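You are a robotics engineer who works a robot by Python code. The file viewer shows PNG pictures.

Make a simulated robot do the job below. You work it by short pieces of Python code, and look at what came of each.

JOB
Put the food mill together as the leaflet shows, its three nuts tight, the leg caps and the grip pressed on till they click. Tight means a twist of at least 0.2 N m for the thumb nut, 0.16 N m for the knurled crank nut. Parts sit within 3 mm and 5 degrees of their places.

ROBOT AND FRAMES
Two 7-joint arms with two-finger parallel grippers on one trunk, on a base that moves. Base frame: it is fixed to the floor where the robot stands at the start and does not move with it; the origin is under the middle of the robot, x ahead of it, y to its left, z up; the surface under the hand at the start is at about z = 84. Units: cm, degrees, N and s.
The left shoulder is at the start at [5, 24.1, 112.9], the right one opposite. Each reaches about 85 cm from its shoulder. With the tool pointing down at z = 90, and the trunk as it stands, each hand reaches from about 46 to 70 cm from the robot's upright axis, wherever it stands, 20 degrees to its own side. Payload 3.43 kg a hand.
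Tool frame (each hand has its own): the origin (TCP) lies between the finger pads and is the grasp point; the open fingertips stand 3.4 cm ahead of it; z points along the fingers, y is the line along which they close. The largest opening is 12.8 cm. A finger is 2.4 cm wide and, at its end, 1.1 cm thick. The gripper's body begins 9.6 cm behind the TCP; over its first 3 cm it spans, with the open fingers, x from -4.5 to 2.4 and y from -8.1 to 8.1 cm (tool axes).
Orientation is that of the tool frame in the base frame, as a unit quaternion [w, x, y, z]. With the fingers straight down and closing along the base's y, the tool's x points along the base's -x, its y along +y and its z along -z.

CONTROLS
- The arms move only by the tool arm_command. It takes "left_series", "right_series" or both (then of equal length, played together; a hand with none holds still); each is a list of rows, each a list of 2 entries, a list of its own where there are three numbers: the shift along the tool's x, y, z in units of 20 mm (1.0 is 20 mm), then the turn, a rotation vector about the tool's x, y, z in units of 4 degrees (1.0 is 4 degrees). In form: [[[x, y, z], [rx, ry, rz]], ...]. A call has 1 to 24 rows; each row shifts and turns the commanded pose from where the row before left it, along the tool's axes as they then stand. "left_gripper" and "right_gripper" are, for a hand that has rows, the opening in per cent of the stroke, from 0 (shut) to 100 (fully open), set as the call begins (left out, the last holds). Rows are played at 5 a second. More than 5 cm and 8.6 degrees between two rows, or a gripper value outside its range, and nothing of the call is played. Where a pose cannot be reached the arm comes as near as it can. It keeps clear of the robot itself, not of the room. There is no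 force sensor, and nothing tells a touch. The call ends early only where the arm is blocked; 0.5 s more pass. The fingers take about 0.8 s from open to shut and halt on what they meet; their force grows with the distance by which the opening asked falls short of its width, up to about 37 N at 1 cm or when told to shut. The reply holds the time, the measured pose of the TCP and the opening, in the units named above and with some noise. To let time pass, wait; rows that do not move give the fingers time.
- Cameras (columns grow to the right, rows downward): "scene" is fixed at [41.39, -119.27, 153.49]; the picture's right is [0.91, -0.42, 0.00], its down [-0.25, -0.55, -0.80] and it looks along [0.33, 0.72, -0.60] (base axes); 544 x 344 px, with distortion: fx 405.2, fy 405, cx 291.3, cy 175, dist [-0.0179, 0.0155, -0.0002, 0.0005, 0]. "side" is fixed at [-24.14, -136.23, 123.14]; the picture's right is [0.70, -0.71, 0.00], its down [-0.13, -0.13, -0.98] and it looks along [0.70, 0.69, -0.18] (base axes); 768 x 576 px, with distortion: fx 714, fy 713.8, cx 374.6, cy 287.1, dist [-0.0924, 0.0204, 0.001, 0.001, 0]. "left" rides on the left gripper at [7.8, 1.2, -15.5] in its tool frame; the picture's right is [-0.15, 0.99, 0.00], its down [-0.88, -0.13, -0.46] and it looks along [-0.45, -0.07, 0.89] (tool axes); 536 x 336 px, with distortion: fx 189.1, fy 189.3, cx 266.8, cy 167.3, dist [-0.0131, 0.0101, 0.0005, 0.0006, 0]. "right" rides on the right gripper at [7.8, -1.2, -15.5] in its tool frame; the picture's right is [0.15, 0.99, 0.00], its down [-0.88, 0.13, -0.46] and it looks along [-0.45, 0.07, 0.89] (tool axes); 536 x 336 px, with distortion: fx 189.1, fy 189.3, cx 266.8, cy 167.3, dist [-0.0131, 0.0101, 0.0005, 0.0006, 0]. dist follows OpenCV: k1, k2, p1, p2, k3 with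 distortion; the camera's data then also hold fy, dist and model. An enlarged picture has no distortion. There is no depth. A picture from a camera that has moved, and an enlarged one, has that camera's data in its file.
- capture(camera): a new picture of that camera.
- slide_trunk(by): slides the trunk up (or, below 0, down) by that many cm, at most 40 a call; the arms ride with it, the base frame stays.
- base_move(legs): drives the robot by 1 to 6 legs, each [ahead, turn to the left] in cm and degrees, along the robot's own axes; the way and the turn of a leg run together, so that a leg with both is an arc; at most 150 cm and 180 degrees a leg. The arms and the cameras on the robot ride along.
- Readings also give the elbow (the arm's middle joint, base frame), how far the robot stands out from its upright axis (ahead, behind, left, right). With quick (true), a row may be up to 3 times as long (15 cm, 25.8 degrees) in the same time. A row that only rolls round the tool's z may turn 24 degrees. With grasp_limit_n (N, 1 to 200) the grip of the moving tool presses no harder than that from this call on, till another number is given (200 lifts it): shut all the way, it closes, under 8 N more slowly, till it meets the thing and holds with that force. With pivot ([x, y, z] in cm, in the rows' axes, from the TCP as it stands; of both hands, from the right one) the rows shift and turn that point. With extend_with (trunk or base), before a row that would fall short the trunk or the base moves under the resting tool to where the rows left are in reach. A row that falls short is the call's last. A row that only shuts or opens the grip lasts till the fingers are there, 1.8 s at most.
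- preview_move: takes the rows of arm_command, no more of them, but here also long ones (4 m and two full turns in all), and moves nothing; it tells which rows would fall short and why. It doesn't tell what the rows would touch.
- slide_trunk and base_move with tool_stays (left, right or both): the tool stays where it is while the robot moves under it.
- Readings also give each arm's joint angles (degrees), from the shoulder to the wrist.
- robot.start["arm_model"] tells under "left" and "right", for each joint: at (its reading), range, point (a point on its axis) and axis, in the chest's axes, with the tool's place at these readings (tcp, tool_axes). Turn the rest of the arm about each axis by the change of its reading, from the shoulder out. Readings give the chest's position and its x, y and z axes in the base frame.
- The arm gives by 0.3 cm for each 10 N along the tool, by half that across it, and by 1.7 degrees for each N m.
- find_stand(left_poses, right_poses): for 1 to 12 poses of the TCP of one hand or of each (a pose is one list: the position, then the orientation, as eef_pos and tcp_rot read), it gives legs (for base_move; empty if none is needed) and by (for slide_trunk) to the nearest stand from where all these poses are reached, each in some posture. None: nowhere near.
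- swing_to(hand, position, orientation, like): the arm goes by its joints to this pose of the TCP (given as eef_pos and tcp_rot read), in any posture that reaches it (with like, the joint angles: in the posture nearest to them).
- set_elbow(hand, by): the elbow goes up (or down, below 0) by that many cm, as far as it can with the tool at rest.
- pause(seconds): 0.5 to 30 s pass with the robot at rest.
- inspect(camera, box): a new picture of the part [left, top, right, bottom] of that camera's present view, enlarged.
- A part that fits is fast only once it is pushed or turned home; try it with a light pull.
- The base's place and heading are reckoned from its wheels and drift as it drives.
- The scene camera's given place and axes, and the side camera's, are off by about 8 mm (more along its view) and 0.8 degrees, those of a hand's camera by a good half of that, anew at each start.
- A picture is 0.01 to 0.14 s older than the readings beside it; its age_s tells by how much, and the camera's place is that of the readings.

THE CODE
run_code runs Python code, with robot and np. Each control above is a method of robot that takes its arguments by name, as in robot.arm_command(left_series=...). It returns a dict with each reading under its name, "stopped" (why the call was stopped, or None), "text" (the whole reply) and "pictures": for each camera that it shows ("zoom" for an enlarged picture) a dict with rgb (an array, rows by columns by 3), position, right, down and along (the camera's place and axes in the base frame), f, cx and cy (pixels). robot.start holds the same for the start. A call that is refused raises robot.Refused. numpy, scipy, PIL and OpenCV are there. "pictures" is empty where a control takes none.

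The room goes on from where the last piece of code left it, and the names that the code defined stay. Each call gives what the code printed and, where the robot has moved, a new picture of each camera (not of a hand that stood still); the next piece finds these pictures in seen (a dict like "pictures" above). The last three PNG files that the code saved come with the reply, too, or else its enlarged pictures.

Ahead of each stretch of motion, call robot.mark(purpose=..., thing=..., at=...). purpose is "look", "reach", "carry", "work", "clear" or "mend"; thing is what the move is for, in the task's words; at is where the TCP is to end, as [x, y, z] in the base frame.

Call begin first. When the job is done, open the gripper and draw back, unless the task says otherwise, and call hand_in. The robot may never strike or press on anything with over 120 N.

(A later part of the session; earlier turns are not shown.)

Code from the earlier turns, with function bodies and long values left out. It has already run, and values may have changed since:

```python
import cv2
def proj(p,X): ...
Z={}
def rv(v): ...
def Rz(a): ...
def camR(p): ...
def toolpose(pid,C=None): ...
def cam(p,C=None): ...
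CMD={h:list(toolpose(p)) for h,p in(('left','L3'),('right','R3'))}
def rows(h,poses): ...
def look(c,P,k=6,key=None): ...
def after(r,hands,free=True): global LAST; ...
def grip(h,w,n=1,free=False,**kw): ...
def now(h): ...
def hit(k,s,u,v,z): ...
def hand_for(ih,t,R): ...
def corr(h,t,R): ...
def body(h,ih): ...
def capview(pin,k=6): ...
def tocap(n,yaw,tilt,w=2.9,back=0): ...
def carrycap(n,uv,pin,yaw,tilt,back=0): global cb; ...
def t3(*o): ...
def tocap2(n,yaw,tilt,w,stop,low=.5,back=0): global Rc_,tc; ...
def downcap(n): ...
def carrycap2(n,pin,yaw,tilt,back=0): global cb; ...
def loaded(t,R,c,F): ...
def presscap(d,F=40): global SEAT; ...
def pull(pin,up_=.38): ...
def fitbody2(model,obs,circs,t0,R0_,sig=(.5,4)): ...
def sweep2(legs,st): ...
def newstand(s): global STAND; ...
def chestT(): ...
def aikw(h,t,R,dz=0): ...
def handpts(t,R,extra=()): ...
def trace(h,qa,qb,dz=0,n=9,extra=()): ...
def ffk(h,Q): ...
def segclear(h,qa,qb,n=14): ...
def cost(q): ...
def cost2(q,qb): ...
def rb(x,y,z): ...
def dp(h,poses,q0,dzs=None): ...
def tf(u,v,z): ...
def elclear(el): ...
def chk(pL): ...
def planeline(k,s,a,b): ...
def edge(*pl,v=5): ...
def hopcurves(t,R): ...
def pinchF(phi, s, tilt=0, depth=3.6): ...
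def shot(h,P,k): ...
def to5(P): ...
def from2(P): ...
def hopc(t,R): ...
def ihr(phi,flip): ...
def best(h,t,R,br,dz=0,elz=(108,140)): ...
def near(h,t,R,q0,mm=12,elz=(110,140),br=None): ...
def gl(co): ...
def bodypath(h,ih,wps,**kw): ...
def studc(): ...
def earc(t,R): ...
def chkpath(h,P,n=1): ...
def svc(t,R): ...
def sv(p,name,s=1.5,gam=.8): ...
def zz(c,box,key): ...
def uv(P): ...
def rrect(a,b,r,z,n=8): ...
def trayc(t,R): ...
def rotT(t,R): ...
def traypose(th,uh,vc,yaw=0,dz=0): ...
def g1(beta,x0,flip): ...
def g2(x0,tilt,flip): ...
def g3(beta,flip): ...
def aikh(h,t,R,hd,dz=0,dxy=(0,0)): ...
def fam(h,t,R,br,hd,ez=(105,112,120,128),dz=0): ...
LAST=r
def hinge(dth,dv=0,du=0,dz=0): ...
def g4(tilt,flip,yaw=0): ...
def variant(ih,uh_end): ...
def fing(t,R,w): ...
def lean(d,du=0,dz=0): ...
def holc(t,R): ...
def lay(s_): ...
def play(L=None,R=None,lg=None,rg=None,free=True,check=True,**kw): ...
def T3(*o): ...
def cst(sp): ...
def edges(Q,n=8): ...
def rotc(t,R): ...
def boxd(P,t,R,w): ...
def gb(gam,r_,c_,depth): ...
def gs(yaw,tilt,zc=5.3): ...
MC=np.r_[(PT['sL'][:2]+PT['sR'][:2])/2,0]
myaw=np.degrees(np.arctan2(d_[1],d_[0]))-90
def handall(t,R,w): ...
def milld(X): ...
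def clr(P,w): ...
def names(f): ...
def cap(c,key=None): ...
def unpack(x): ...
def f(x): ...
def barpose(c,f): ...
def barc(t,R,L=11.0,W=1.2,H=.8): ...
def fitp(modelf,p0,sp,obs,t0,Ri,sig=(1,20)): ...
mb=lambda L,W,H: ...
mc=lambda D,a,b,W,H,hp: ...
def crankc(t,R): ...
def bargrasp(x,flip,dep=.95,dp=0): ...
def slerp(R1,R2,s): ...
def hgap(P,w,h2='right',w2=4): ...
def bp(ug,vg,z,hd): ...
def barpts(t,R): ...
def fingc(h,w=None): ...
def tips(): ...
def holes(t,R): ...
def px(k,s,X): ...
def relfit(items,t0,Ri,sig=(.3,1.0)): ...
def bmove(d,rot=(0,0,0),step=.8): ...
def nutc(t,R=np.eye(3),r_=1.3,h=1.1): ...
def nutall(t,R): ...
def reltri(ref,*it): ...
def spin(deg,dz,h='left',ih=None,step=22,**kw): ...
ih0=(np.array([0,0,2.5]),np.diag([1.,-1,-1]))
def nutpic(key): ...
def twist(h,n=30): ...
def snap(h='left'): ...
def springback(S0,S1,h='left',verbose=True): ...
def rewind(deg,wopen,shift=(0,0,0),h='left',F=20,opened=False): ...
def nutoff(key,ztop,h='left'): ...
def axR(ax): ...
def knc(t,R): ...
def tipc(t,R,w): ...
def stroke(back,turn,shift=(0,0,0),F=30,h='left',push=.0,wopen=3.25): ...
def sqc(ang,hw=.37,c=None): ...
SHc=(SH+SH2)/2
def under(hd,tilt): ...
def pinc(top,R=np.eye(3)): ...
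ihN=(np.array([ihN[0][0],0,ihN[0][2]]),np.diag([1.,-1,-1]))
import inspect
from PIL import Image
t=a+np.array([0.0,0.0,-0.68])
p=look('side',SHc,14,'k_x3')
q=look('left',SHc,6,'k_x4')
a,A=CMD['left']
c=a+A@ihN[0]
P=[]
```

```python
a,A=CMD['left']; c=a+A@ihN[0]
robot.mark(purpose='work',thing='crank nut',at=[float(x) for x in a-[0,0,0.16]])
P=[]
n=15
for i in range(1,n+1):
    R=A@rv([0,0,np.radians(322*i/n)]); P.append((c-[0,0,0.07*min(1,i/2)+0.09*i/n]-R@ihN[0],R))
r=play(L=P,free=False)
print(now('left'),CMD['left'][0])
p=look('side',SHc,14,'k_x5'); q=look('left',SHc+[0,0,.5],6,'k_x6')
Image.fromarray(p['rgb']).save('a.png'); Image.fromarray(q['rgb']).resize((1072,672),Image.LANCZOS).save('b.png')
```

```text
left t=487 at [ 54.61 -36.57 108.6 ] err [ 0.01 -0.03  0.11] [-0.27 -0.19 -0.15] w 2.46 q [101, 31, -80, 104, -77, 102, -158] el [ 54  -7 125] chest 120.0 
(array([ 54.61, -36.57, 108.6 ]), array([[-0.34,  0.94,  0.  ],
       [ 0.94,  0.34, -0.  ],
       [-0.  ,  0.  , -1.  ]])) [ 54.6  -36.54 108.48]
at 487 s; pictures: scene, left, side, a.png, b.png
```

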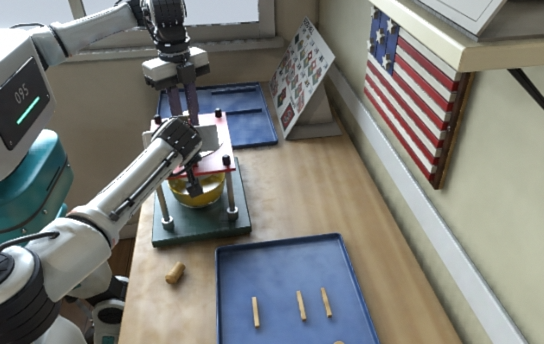

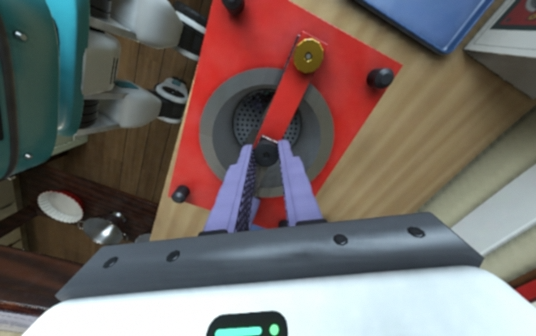

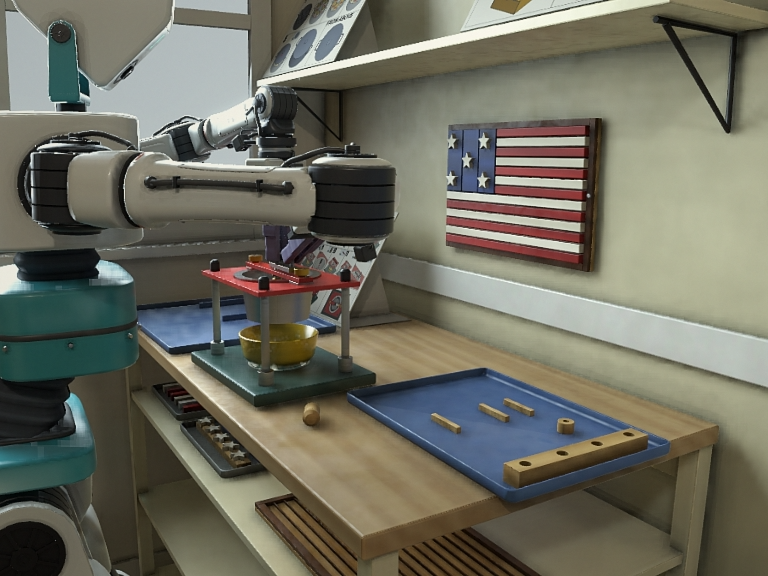

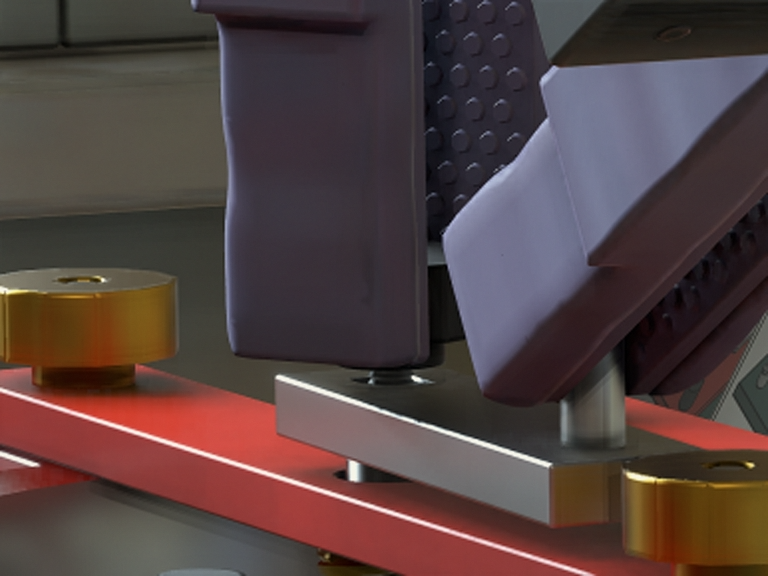

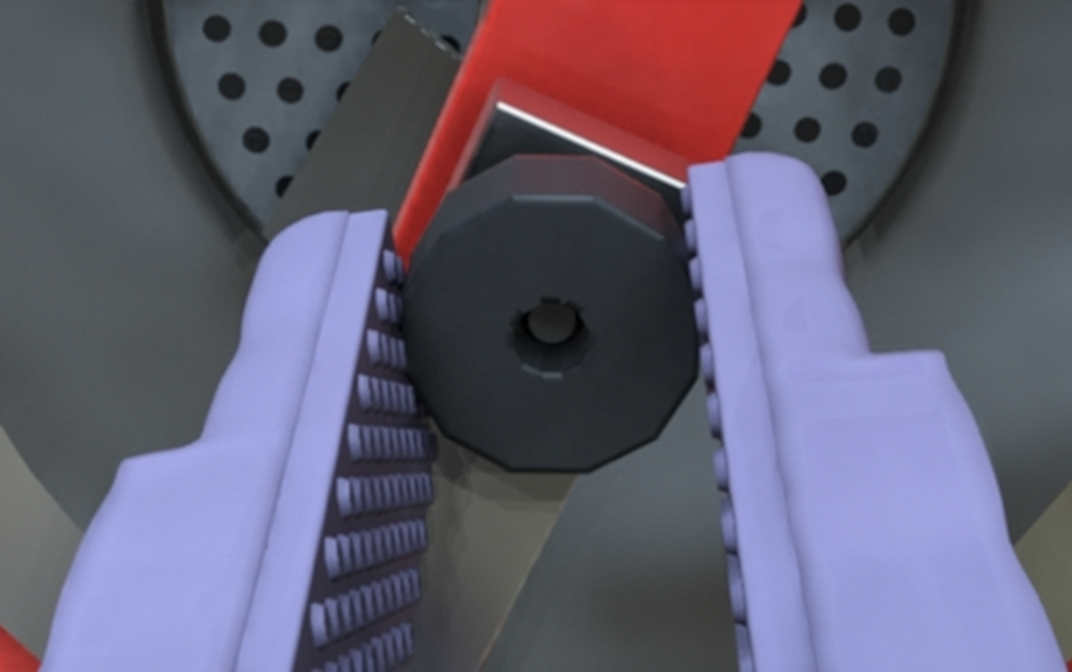

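```python
a,A=now('left')
X=hit('k_x6',2,551,337,a[2]-2.36)
print(X, A.T@(X-a))
X=hit('k_x4',2,545,362,108.72-2.36); t4,R4=toolpose(Z['k_x4']['pid']); print(X,R4.T@(X-t4))
print(CMD['left'][0]+CMD['left'][1]@ihN[0])
```

```text
[ 54.54 -36.4  106.24] [ 0.19 -0.01  2.36]
[ 54.46 -36.42 106.36] [ 0.18 -0.03  2.36]
[ 54.53 -36.34 106.12]
at 487 s; pictures: none, as the robot has not moved
```

```python
a,A=CMD['left']
sh=A@np.array([0.19,-0.01,0]); sh[0]-=0.03; sh[2]=0.08
robot.mark(purpose='work',thing='crank nut',at=[float(x) for x in a+sh])
ims=stroke(330,330,sh,F=30,push=.03,wopen=3.3)
print(now('left'),CMD['left'][0])
p=look('side',SHc,14,'k_x7')
Image.fromarray(p['rgb']).save('a.png'); Image.fromarray(np.hstack(ims)).save('b.png')
```

```text
left t=491 at [ 54.48 -36.28 108.63] err [-0.02  0.08  0.07] [-0.07  0.03  0.09] w 3.26 q [129, 28, -114, 104, -58, 79, 163] el [ 49  -7 137] chest 119.7 
left t=492 at [ 54.5  -36.28 108.63] err [0.   0.08 0.06] [-0.05  0.05  0.13] w 2.34 q [129, 28, -114, 104, -58, 79, 163] el [ 49  -7 137] chest 119.7 
left t=495 at [ 54.47 -36.32 108.53] err [-0.03  0.04  0.08] [-0.11 -0.18 -0.32] w 2.34 q [100, 31, -80, 105, -77, 102, -157] el [ 54  -7 125] chest 120.02 
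(array([ 54.47, -36.32, 108.53]), array([[-0.34,  0.94,  0.  ],
       [ 0.94,  0.34, -0.  ],
       [-0.  ,  0.  , -1.  ]])) [ 54.49 -36.36 108.44]
at 495 s; pictures: scene, side, a.png, b.png
```

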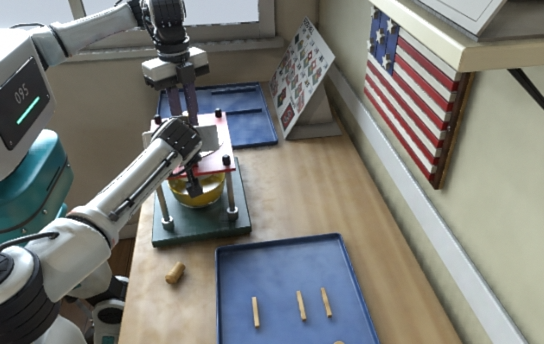

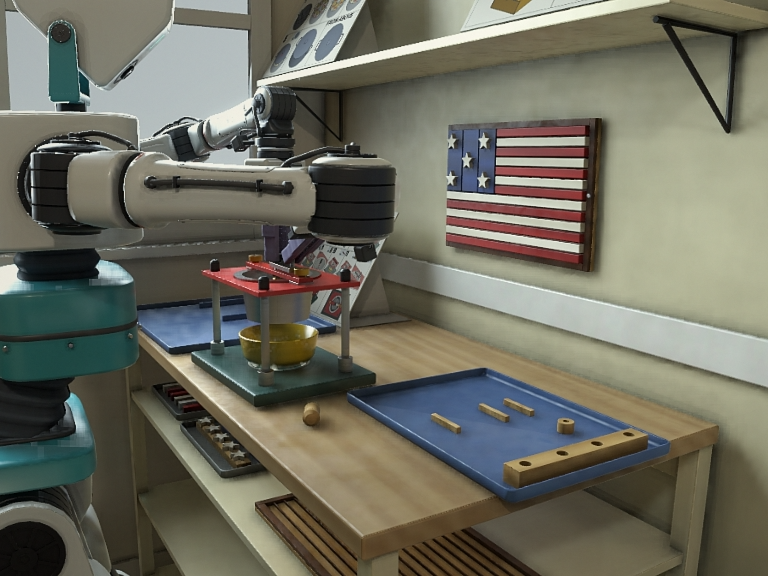

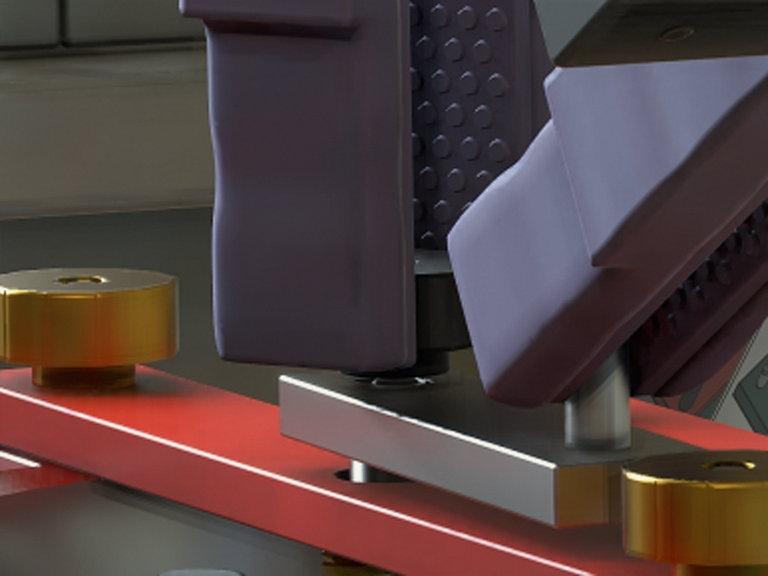

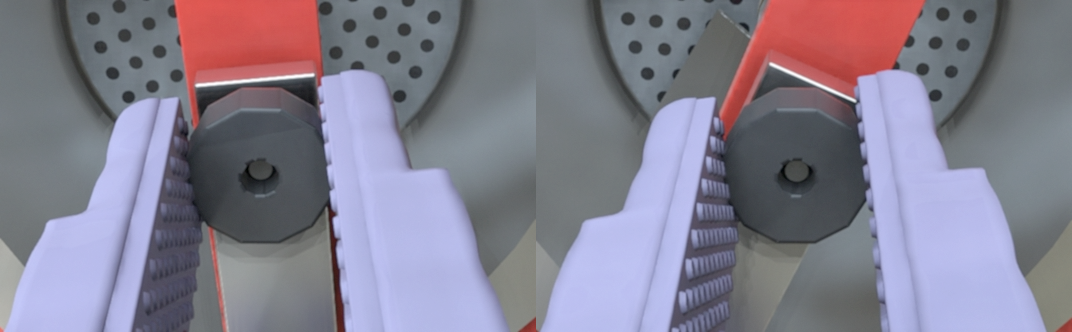

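```python
a,A=CMD['left']
sh=np.array([0,0,0.03])
ims=stroke(330,330,sh,F=30,push=.03,wopen=3.3)
print(now('left'),CMD['left'][0], now('right'))
p=look('side',SHc,14,'k_x8')
Image.fromarray(p['rgb']).save('a.png'); Image.fromarray(np.hstack(ims)).save('b.png')
```

```text
left t=499 at [ 54.48 -36.37 108.39] err [-0.02 -0.01 -0.08] [-0.18  0.05  0.29] w 3.36 q [128, 28, -114, 105, -58, 79, 164] el [ 49  -7 137] chest 119.78 
left t=500 at [ 54.52 -36.37 108.42] err [ 0.03 -0.01 -0.06] [-0.18  0.01 -0.13] w 2.48 q [128, 28, -114, 105, -58, 79, 163] el [ 49  -7 137] chest 119.77 
left t=504 at [ 54.52 -36.37 108.41] err [ 0.03 -0.01  0.06] [-0.28  0.02 -0.12] w 2.48 q [101, 31, -80, 105, -77, 102, -158] el [ 54  -7 125] chest 119.86 
(array([ 54.52, -36.37, 108.41]), array([[-0.34,  0.94, -0.  ],
       [ 0.94,  0.34, -0.  ],
       [-0.  , -0.  , -1.  ]])) [ 54.49 -36.36 108.35] (array([ 52.67, -44.36, 107.99]), array([[-0.1 , -0.98,  0.18],
       [-0.49,  0.21,  0.84],
       [-0.86,  0.  , -0.51]]))
at 504 s; pictures: scene, side, a.png, b.png
```

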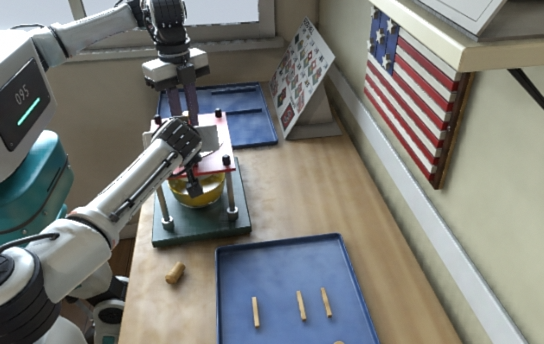

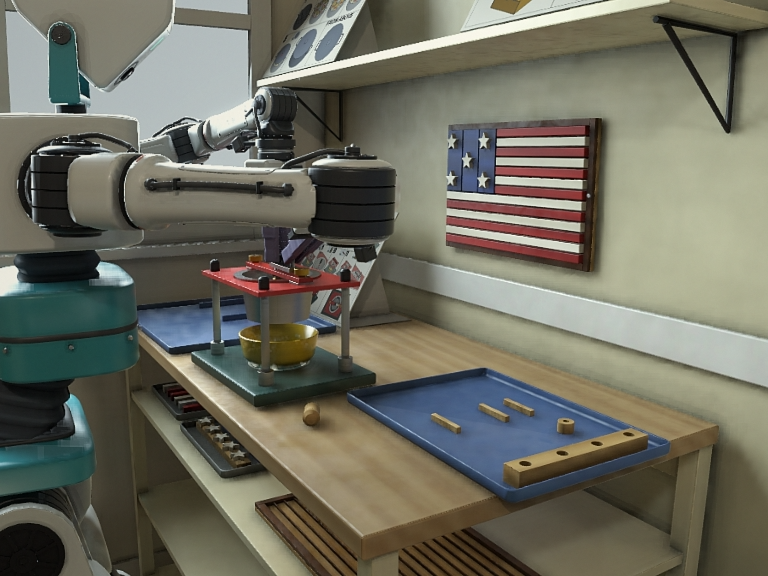

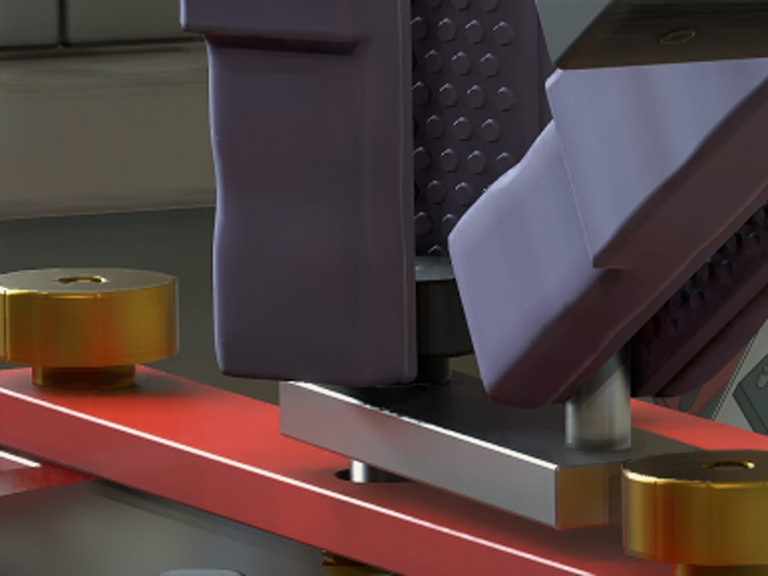

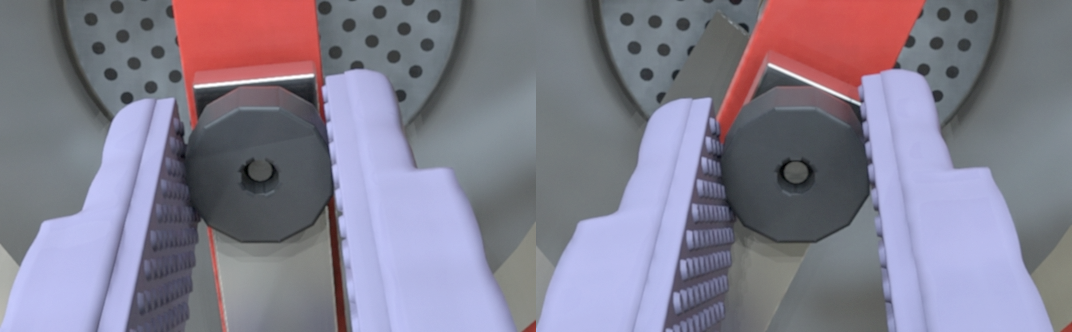

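```python
sh=np.array([0,0,0.08])
ims=stroke(210,80,sh,F=30,push=.02,wopen=3.3)
print(now('left'),CMD['left'][0], now('right'))
p=look('side',SHc,14,'k_x9')
Image.fromarray(p['rgb']).save('a.png'); Image.fromarray(np.hstack(ims)).save('b.png')
```

```text
left t=507 at [ 54.53 -36.31 108.38] err [ 0.04  0.05 -0.05] [ 0.02 -0.07  0.29] w 3.25 q [116, 31, -99, 105, -68, 90, 49] el [ 52  -6 132] chest 119.87 
left t=508 at [ 54.51 -36.35 108.39] err [ 0.02  0.02 -0.04] [ 0.05 -0.07 -0.21] w 2.32 q [116, 31, -99, 105, -68, 90, 48] el [ 52  -6 132] chest 119.87 
left t=509 at [ 54.59 -36.39 108.35] err [ 0.09 -0.03 -0.04] [-0.07 -0.03 -0.37] w 2.32 q [108, 32, -90, 105, -72, 95, -30] el [ 53  -6 128] chest 119.89 
(array([ 54.59, -36.39, 108.35]), array([[-0.51, -0.86,  0.  ],
       [-0.86,  0.51, -0.  ],
       [ 0.  , -0.  , -1.  ]])) [ 54.49 -36.36 108.39] (array([ 52.67, -44.36, 107.99]), array([[-0.1 , -0.98,  0.18],
       [-0.49,  0.21,  0.84],
       [-0.86,  0.  , -0.51]]))
at 509 s; pictures: scene, left, side, a.png, b.png
```

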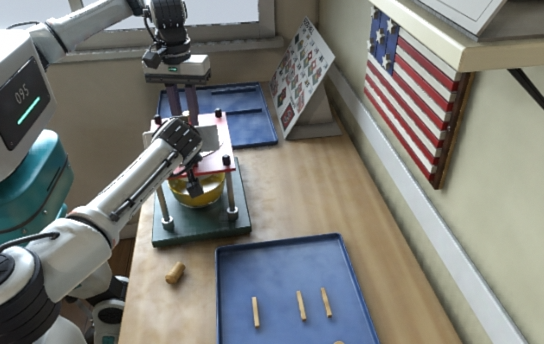

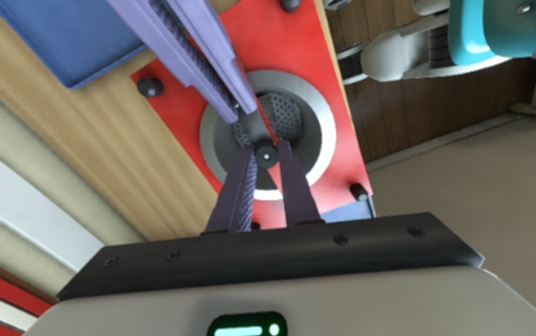

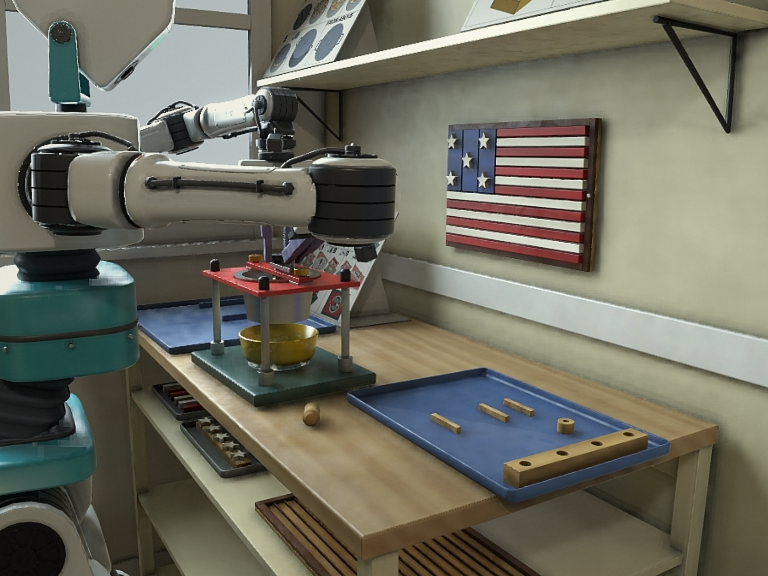

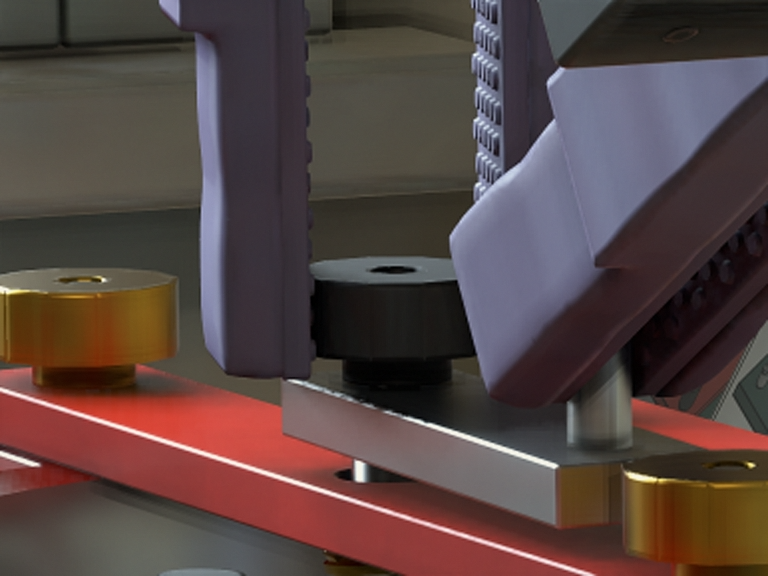

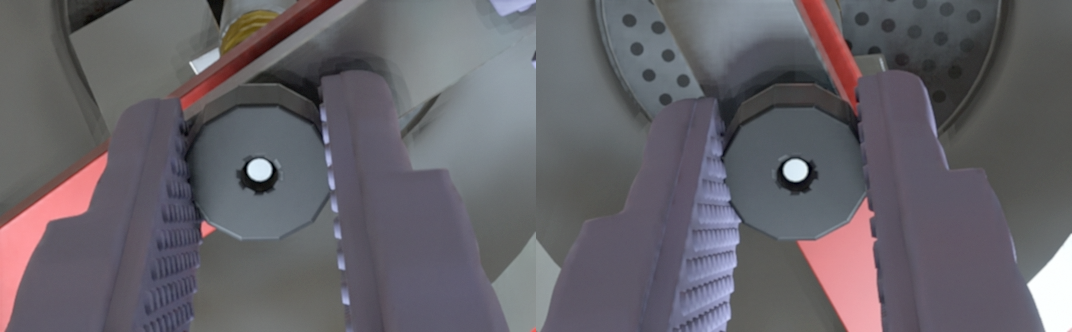

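```python
ims=[]
for i in range(7):
    r=spin(14,.004,ih=ih0,step=7.1)
    ims.append(nutpic('tmp'))
    w=[l for l in r['text'].split('\n') if 'open' in l.lower()]
    if i==0: print(w, [k for k in r.keys()])
    wl=LAST['left']['w'] if isinstance(LAST,dict) and 'left' in LAST and isinstance(LAST['left'],dict) and 'w' in LAST['left'] else None
    print('w',wl)
    break
print(type(LAST), list(LAST.keys()) if isinstance(LAST,dict) else None)
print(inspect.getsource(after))
```

```text
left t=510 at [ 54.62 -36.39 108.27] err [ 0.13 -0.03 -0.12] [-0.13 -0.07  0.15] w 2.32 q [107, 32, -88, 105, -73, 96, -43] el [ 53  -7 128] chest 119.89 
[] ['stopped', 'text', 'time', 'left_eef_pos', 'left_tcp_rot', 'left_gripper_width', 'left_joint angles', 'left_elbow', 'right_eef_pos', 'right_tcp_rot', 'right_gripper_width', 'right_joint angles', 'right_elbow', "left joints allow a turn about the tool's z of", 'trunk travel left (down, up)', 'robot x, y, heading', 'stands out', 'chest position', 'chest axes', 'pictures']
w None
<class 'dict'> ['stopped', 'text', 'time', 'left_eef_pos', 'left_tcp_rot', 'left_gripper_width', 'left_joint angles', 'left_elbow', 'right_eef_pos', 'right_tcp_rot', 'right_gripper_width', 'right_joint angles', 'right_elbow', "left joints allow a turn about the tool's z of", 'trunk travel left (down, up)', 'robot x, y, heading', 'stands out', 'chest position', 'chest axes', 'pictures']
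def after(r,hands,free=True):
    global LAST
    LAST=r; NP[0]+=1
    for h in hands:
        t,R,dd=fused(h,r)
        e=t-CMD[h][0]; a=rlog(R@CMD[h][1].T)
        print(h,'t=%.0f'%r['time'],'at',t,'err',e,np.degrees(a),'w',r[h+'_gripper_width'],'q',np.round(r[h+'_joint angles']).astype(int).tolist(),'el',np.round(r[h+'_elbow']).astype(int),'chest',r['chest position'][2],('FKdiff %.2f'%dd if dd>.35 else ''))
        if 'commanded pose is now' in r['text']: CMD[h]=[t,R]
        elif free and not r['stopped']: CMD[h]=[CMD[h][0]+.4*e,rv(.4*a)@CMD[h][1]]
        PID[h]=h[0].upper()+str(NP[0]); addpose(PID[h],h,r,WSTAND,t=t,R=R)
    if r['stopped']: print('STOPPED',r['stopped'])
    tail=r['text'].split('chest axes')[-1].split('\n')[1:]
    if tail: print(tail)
at 510 s; pictures: scene, left, side, 1375_zoom.png
```

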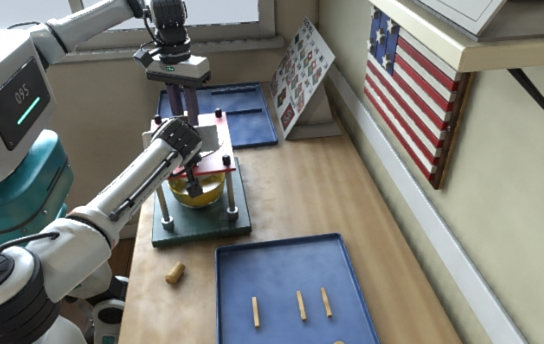

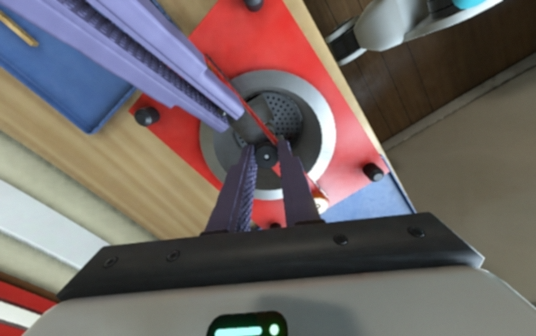

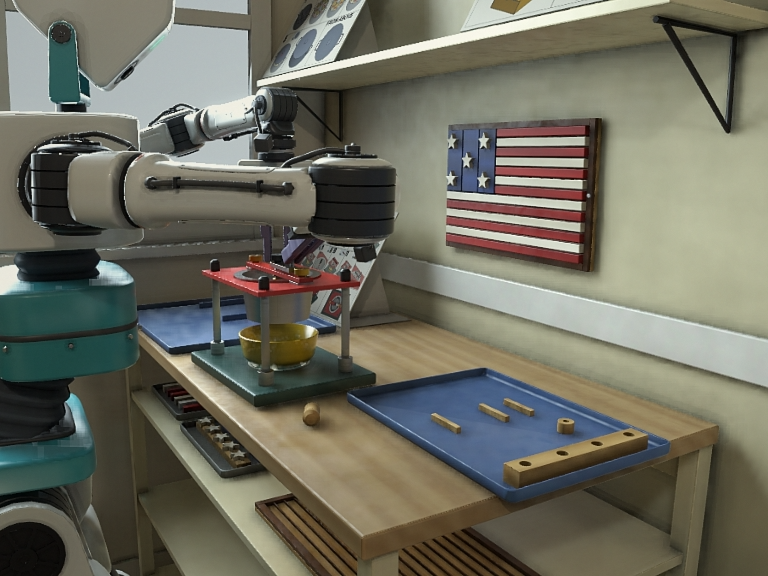

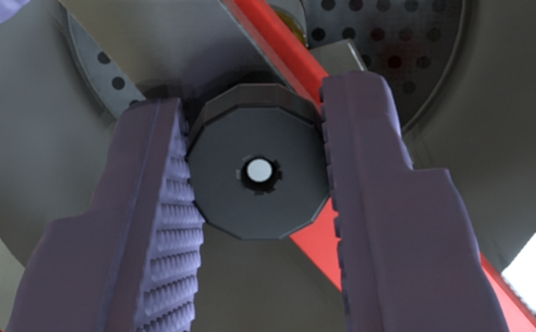

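```python
for i in range(5):
    r=spin(14,.002,ih=ih0,step=7.1)
    ims.append(nutpic('tmp'))
    print(r['right_eef_pos'])
    if r['left_gripper_width']>2.36: break
p=look('side',SHc,14,'k_x10')
Image.fromarray(p['rgb']).save('a.png'); Image.fromarray(np.hstack(ims[-3:])).save('b.png')
```

```text
left t=511 at [ 54.6  -36.39 108.29] err [ 0.1  -0.03 -0.09] [-0.33 -0.2   0.43] w 2.32 q [107, 32, -88, 105, -74, 96, -56] el [ 53  -6 128] chest 119.85 
[52.53, -44.34, 107.9]
left t=512 at [ 54.65 -36.42 108.3 ] err [ 0.16 -0.06 -0.08] [-0.21 -0.14  0.58] w 2.31 q [106, 32, -87, 105, -74, 98, -70] el [ 54  -6 127] chest 119.86 
[52.53, -44.27, 107.89]
left t=512 at [ 54.62 -36.47 108.29] err [ 0.13 -0.11 -0.09] [-0.47 -0.25  0.63] w 2.45 q [104, 32, -85, 105, -75, 98, -84] el [ 54  -7 127] chest 119.85 
[52.42, -44.17, 107.97]
at 512 s; pictures: scene, left, side, a.png, b.png
```

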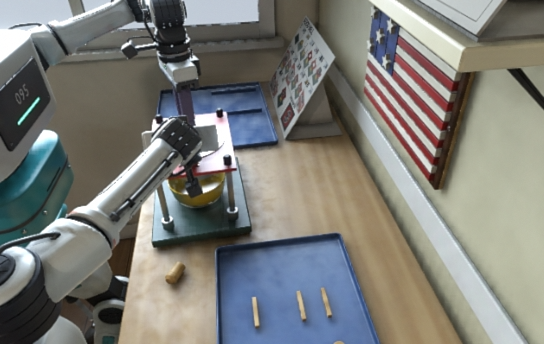

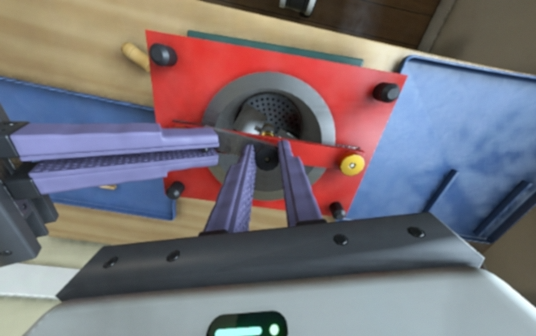

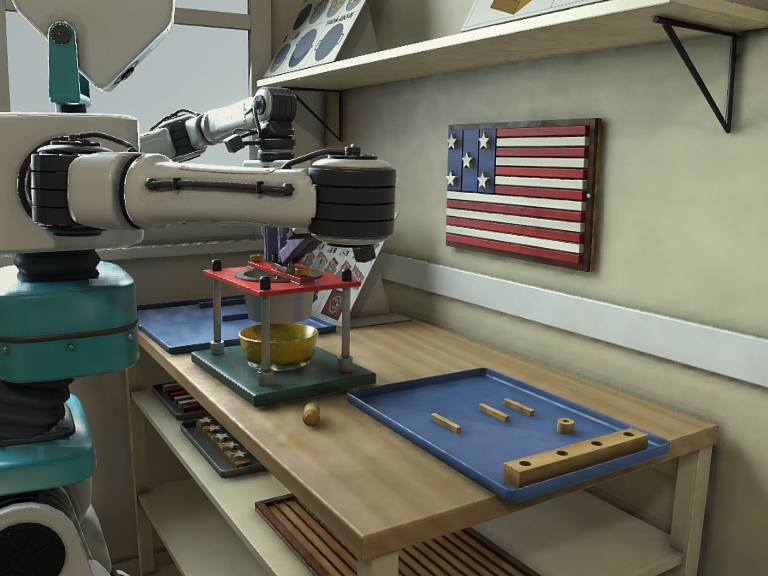

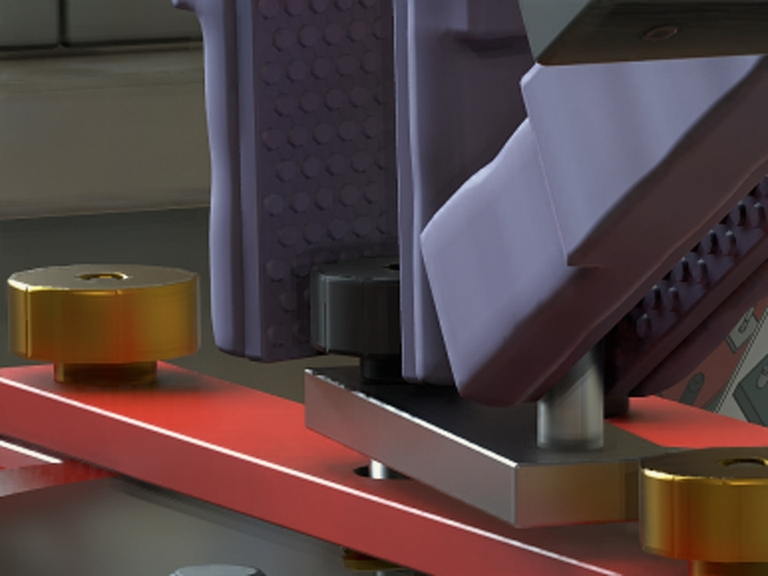

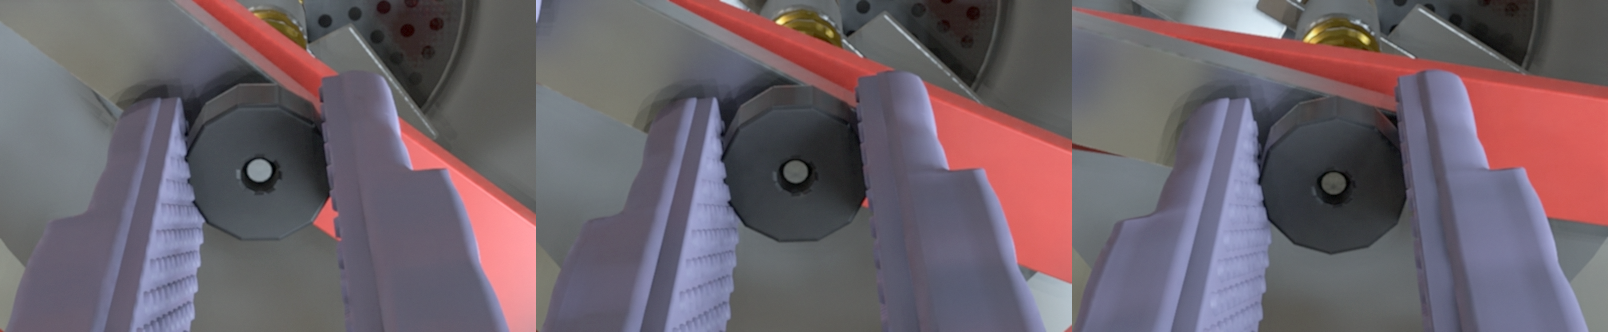

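```python
S0=snap()
robot.mark(purpose='clear',thing='crank nut',at=[float(x) for x in CMD['left'][0]])
r=grip('left',3.5)
S1=snap()
x=springback(S0,S1)
print(r['right_eef_pos'])
p=look('side',SHc,14,'k_x11')
Image.fromarray(p['rgb']).save('a.png'); Image.fromarray(nutpic('tmp')).save('b.png')
```

```text
left t=513 at [ 54.56 -36.41 108.34] err [ 0.07 -0.05 -0.03] [ 0.1  -0.11  0.01] w 3.54 q [104, 32, -85, 104, -75, 99, -84] el [ 54  -7 127] chest 119.85 
n 55 shift [-0.01  0.26 -0.3 ] turn [ 0.28  1.26 -1.02] med res 1.09 => torque 0.60 N m
[52.79, -44.27, 107.88]
at 513 s; pictures: scene, left, side, a.png, b.png
```

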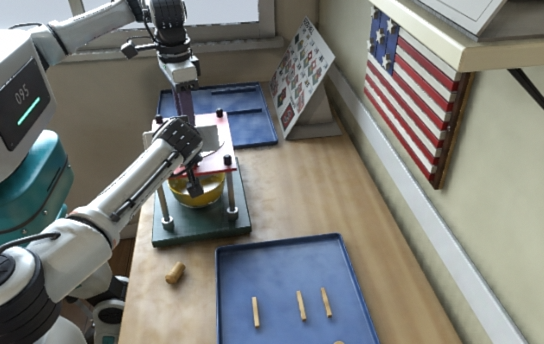

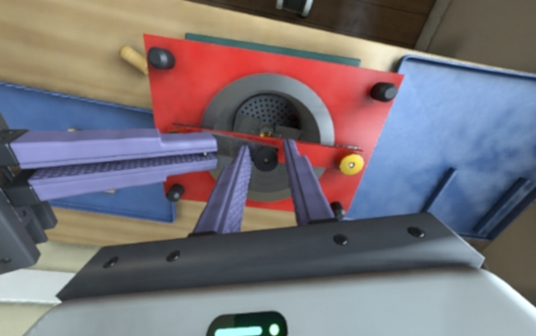

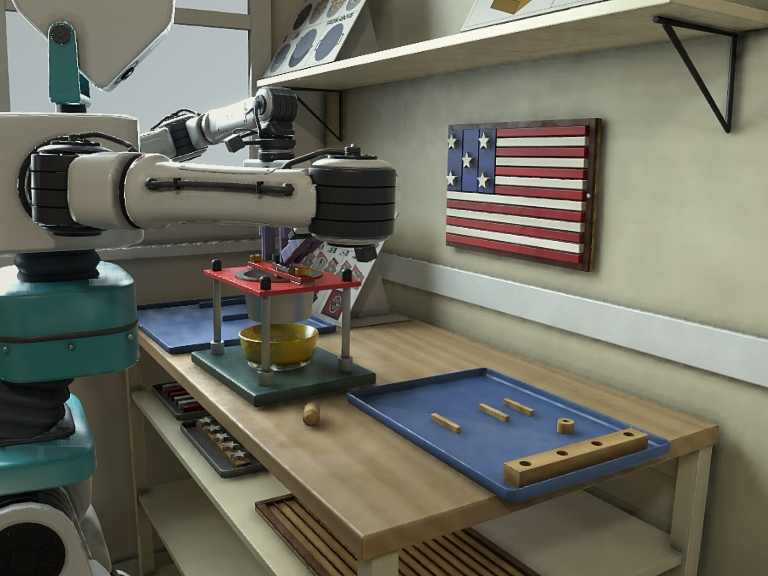

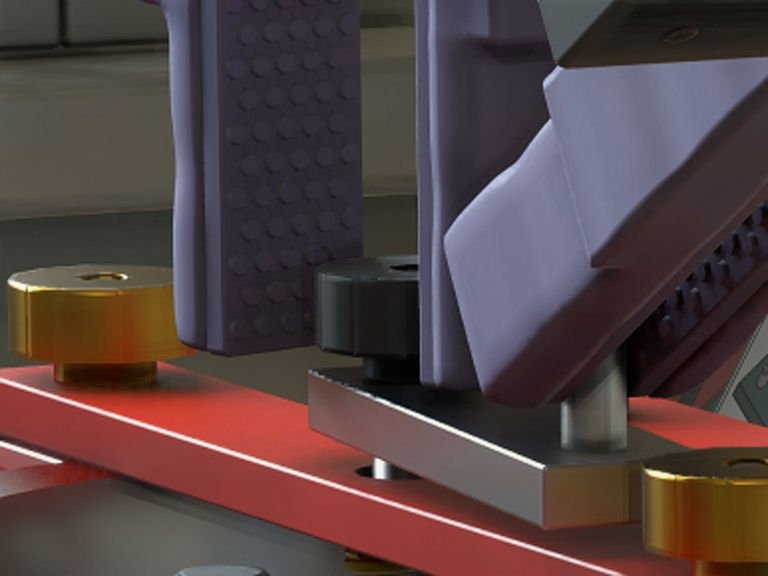

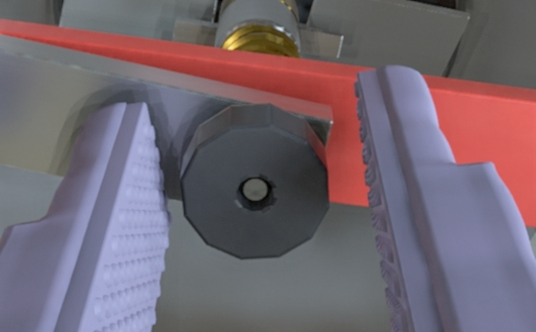

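```python
src=inspect.getsource(springback).replace("def springback(","def springback2(").replace("            if milld(L).min()<1.6: continue\n","            if milld(L).min()<2.5: continue\n            tr,Rr=now('right'); Yr=(L-tr)@Rr\n            if ((np.abs(Yr[:,0])<4)&(np.abs(Yr[:,1])<4)&(Yr[:,2]<5)&(Yr[:,2]>-40)).any() or ((np.abs(Yr[:,0])<11)&(np.abs(Yr[:,1])<10)&(Yr[:,2]<-7)&(Yr[:,2]>-40)).any(): continue\n")
exec(src)
x=springback2(S0,S1)
print([k for k in Z if k.startswith('k_')][-80:])
p=look('side',np.r_[MC[:2],93.],3.6,'k_x12'); q=look('scene',np.r_[MC[:2],90.],4,'k_x13')
Image.fromarray(p['rgb']).resize((1152,864),Image.LANCZOS).save('a.png'); Image.fromarray(q['rgb']).resize((1088,688),Image.LANCZOS).save('b.png')
```

```text
n 7 shift [-0.04  0.15 -0.14] turn [ 0.63  0.2  -0.31] med res 0.1 => torque 0.18 N m
['k_n0', 'k_n1', 'k_n2', 'k_n9', 'k_o1', 'k_o2', 'k_o3', 'k_o4', 'k_o5', 'k_o6', 'k_o7', 'k_p1', 'k_p2', 'k_p3', 'k_p4', 'k_p5', 'k_p6', 'k_p7', 'k_p8', 'k_q1', 'k_q2', 'k_q3', 'k_q4', 'k_q5', 'k_q6', 'k_q7', 'k_q8', 'k_q9', 'k_r1', 'k_r2', 'k_r3', 'k_r4', 'k_r5', 'k_r6', 'k_r7', 'k_r8', 'k_r9', 'k_s1', 'k_s2', 'k_s3', 'k_s4', 'k_s5', 'k_s6', 'k_s7', 'k_t1', 'k_t2', 'k_t3', 'k_t4', 'k_t5', 'k_t6', 'k_t7', 'k_t8', 'k_t9', 'k_u1', 'k_u2', 'k_u3', 'k_u4', 'k_u5', 'k_v1', 'k_v2', 'k_v3', 'k_v4', 'k_v5', 'k_v6', 'k_v7', 'k_v8', 'k_w1', 'k_w3', 'k_w2', 'k_x1', 'k_x2', 'k_x3', 'k_x4', 'k_x5', 'k_x6', 'k_x7', 'k_x8', 'k_x9', 'k_x10', 'k_x11']
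at 513 s; pictures: a.png, b.png
```

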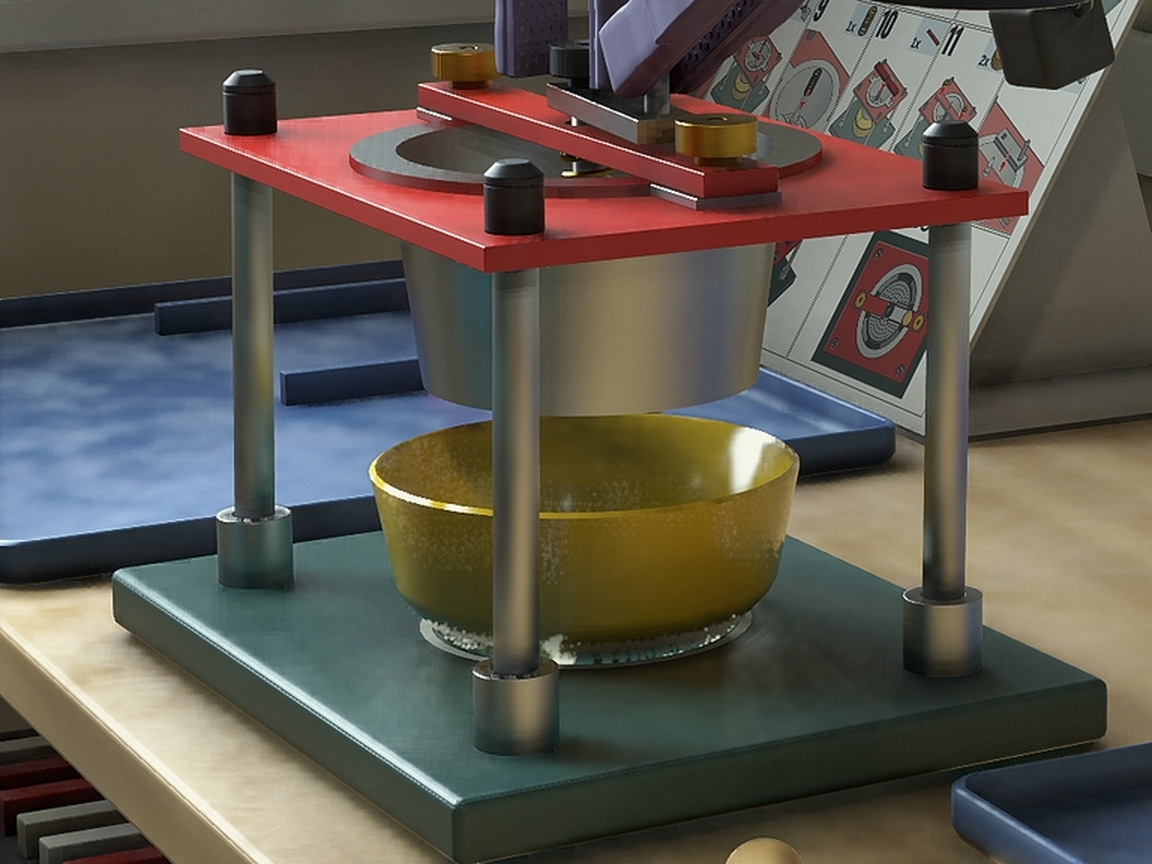

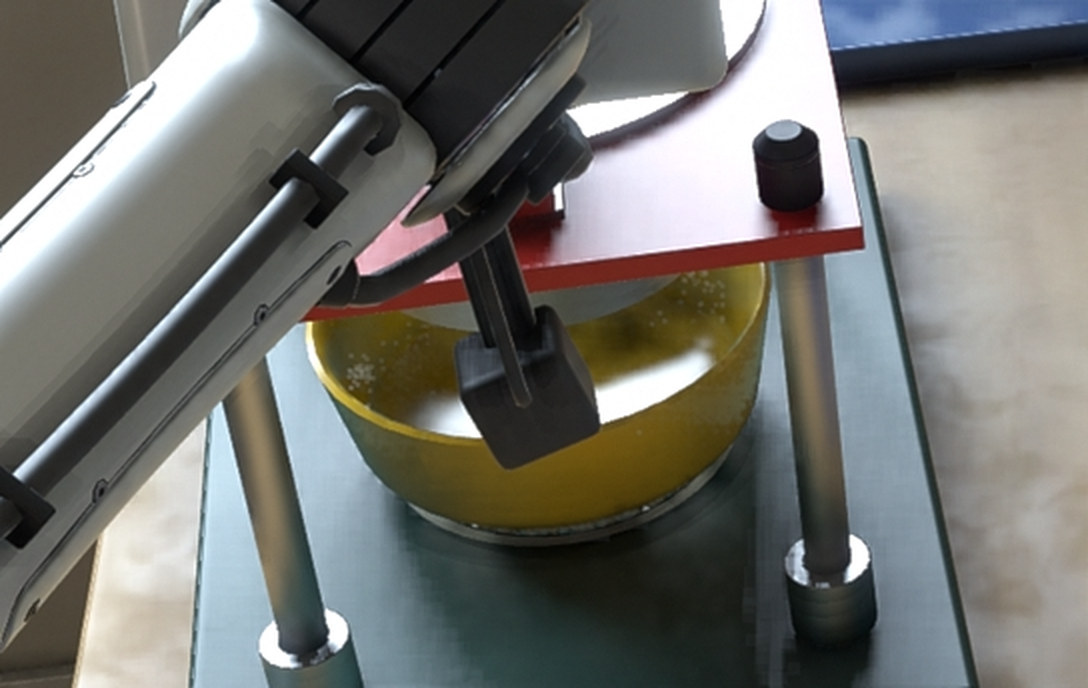

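```python
ks=list(Z.keys())
base_pt=np.r_[MC[:2],88.]
for k in ks[-170:]:
    p=Z[k]
    if p.get('cam') in('side','scene'):
        c=cam(k); u,v=proj(c,base_pt)[0]; H,W=p['rgb'].shape[:2]
        u2,v2=proj(c,np.r_[MC[:2],102.])[0]
        if (-50<u<W+50 and -50<v<H+50): print(k,p['cam'],'zoom %.1f'%(p['f']/(714 if p['cam']=='side' else 405)),int(u),int(v),int(u2),int(v2))
```

```text
k_b5 scene zoom 2.2 135 233 117 132
k_c2 scene zoom 5.0 -42 240 -84 10
k_u5 scene zoom 1.0 198 188 189 142
k_x12 side zoom 3.6 388 382 384 111
k_x13 scene zoom 4.0 277 196 243 13
at 513 s; pictures: none, as the robot has not moved
```

```python
def warp_to(k,kref):
    """resample picture k into the view kref (same fixed camera)"""
    p=Z[k]; q=Z[kref]; H,W=q['rgb'].shape[:2]
    uu,vv=np.meshgrid(np.arange(W),np.arange(H))
    d=np.stack([(uu-q['cx'])/q['f'],(vv-q['cy'])/q.get('fy',q['f']),np.ones_like(uu,float)],-1).reshape(-1,3)@camR(q).T
    c=dict(p); c['position']=np.zeros(3)
    for n in('right','down','along'): c[n]=np.array(p[n],float)
    m=proj(c,d*100).astype(np.float32).reshape(H,W,2)
    return cv2.remap(p['rgb'],m[...,0],m[...,1],cv2.INTER_CUBIC)
for k in ks[-170:]:
    p=Z[k]
    if p.get('cam')=='side':
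        c=cam(k); H,W=p['rgb'].shape[:2]
        pts=MC*[1,1,0]+np.array([[-11.5,-14.6,85.],[11.5,-14.6,85.],[-7.55,-10.8,104]])@Rz(myaw).T
        P=proj(c,pts); ins=[(0<u<W and 0<v<H) for u,v in P]
        if ins[0] or ins[1]: print(k,'%.1f'%(p['f']/714),ins)
q=cap('scene','k_x14')
a=warp_to('k_u5','k_x13'); b=warp_to('k_x14','k_x13')
Image.fromarray(np.hstack([a,b])).resize((1632,516),Image.LANCZOS).save('a.png')
```

```text
k_b3 8.0 [False, True, False]
k_b6 8.0 [False, True, False]
k_b9 8.0 [False, True, False]
k_s5 10.0 [False, True, False]
k_t2 10.0 [False, True, False]
k_t4 10.0 [False, True, False]
k_x12 3.6 [True, True, True]
at 513 s; pictures: a.png
```

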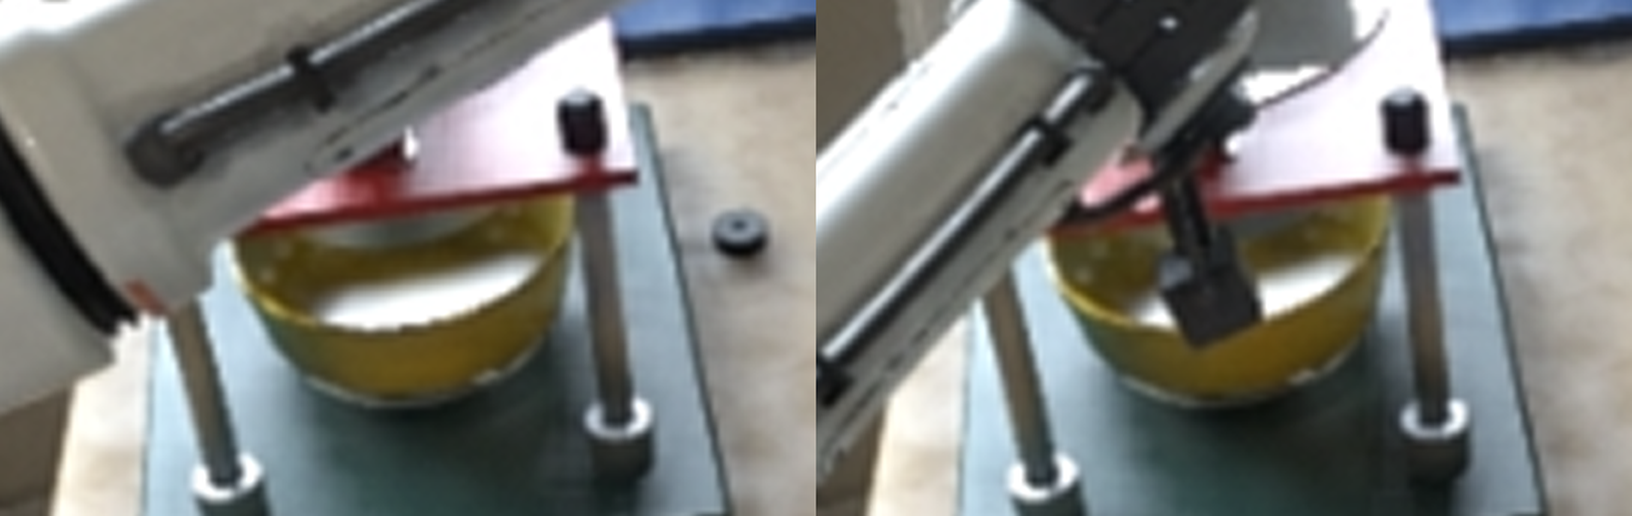

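```python
LEG={'nr':(-7.55,-10.8),'fr':(7.55,-10.8),'nl':(-7.55,10.8),'fl':(7.55,10.8)}
LP={k:MC*[1,1,0]+Rz(myaw)@np.r_[v,0] for k,v in LEG.items()}
tiles=[]
def crop(p,w=260,h=260):
    H,W=p['rgb'].shape[:2]; return p['rgb'][H//2-h//2:H//2+h//2,W//2-w//2:W//2+w//2]
rowsI=[[],[]]
for c,ls,k in(('side',('nl','nr','fr'),14),('scene',('nr','fr'),14)):
    for l in ls:
        for j,z in enumerate((103.3,88.0)):
            key='k_lg_%s_%s_%d'%(c,l,j); p=look(c,LP[l]+[0,0,z],k,key)
            im=p['rgb'].copy(); im=(255*(im/255.)**.7).astype(np.uint8); cc=cam(key)
            for r_,zz_ in(((1.0,102.35),(1.0,103.85)) if j==0 else ((1.2,88.8),(1.2,86.3))):
                P=proj(cc,LP[l]+np.array([[r_*np.cos(a),r_*np.sin(a),zz_] for a in np.linspace(0,6.283,60)]))
                for u,v in P: cv2.circle(im,(int(round(u)),int(round(v))),1,(0,255,0),-1)
            H,W=im.shape[:2]; rowsI[j].append(im[H//2-170:H//2+170,W//2-150:W//2+150])
Image.fromarray(np.vstack([np.hstack(r) for r in rowsI])).save('a.png')
```

```text
at 513 s; pictures: a.png
```

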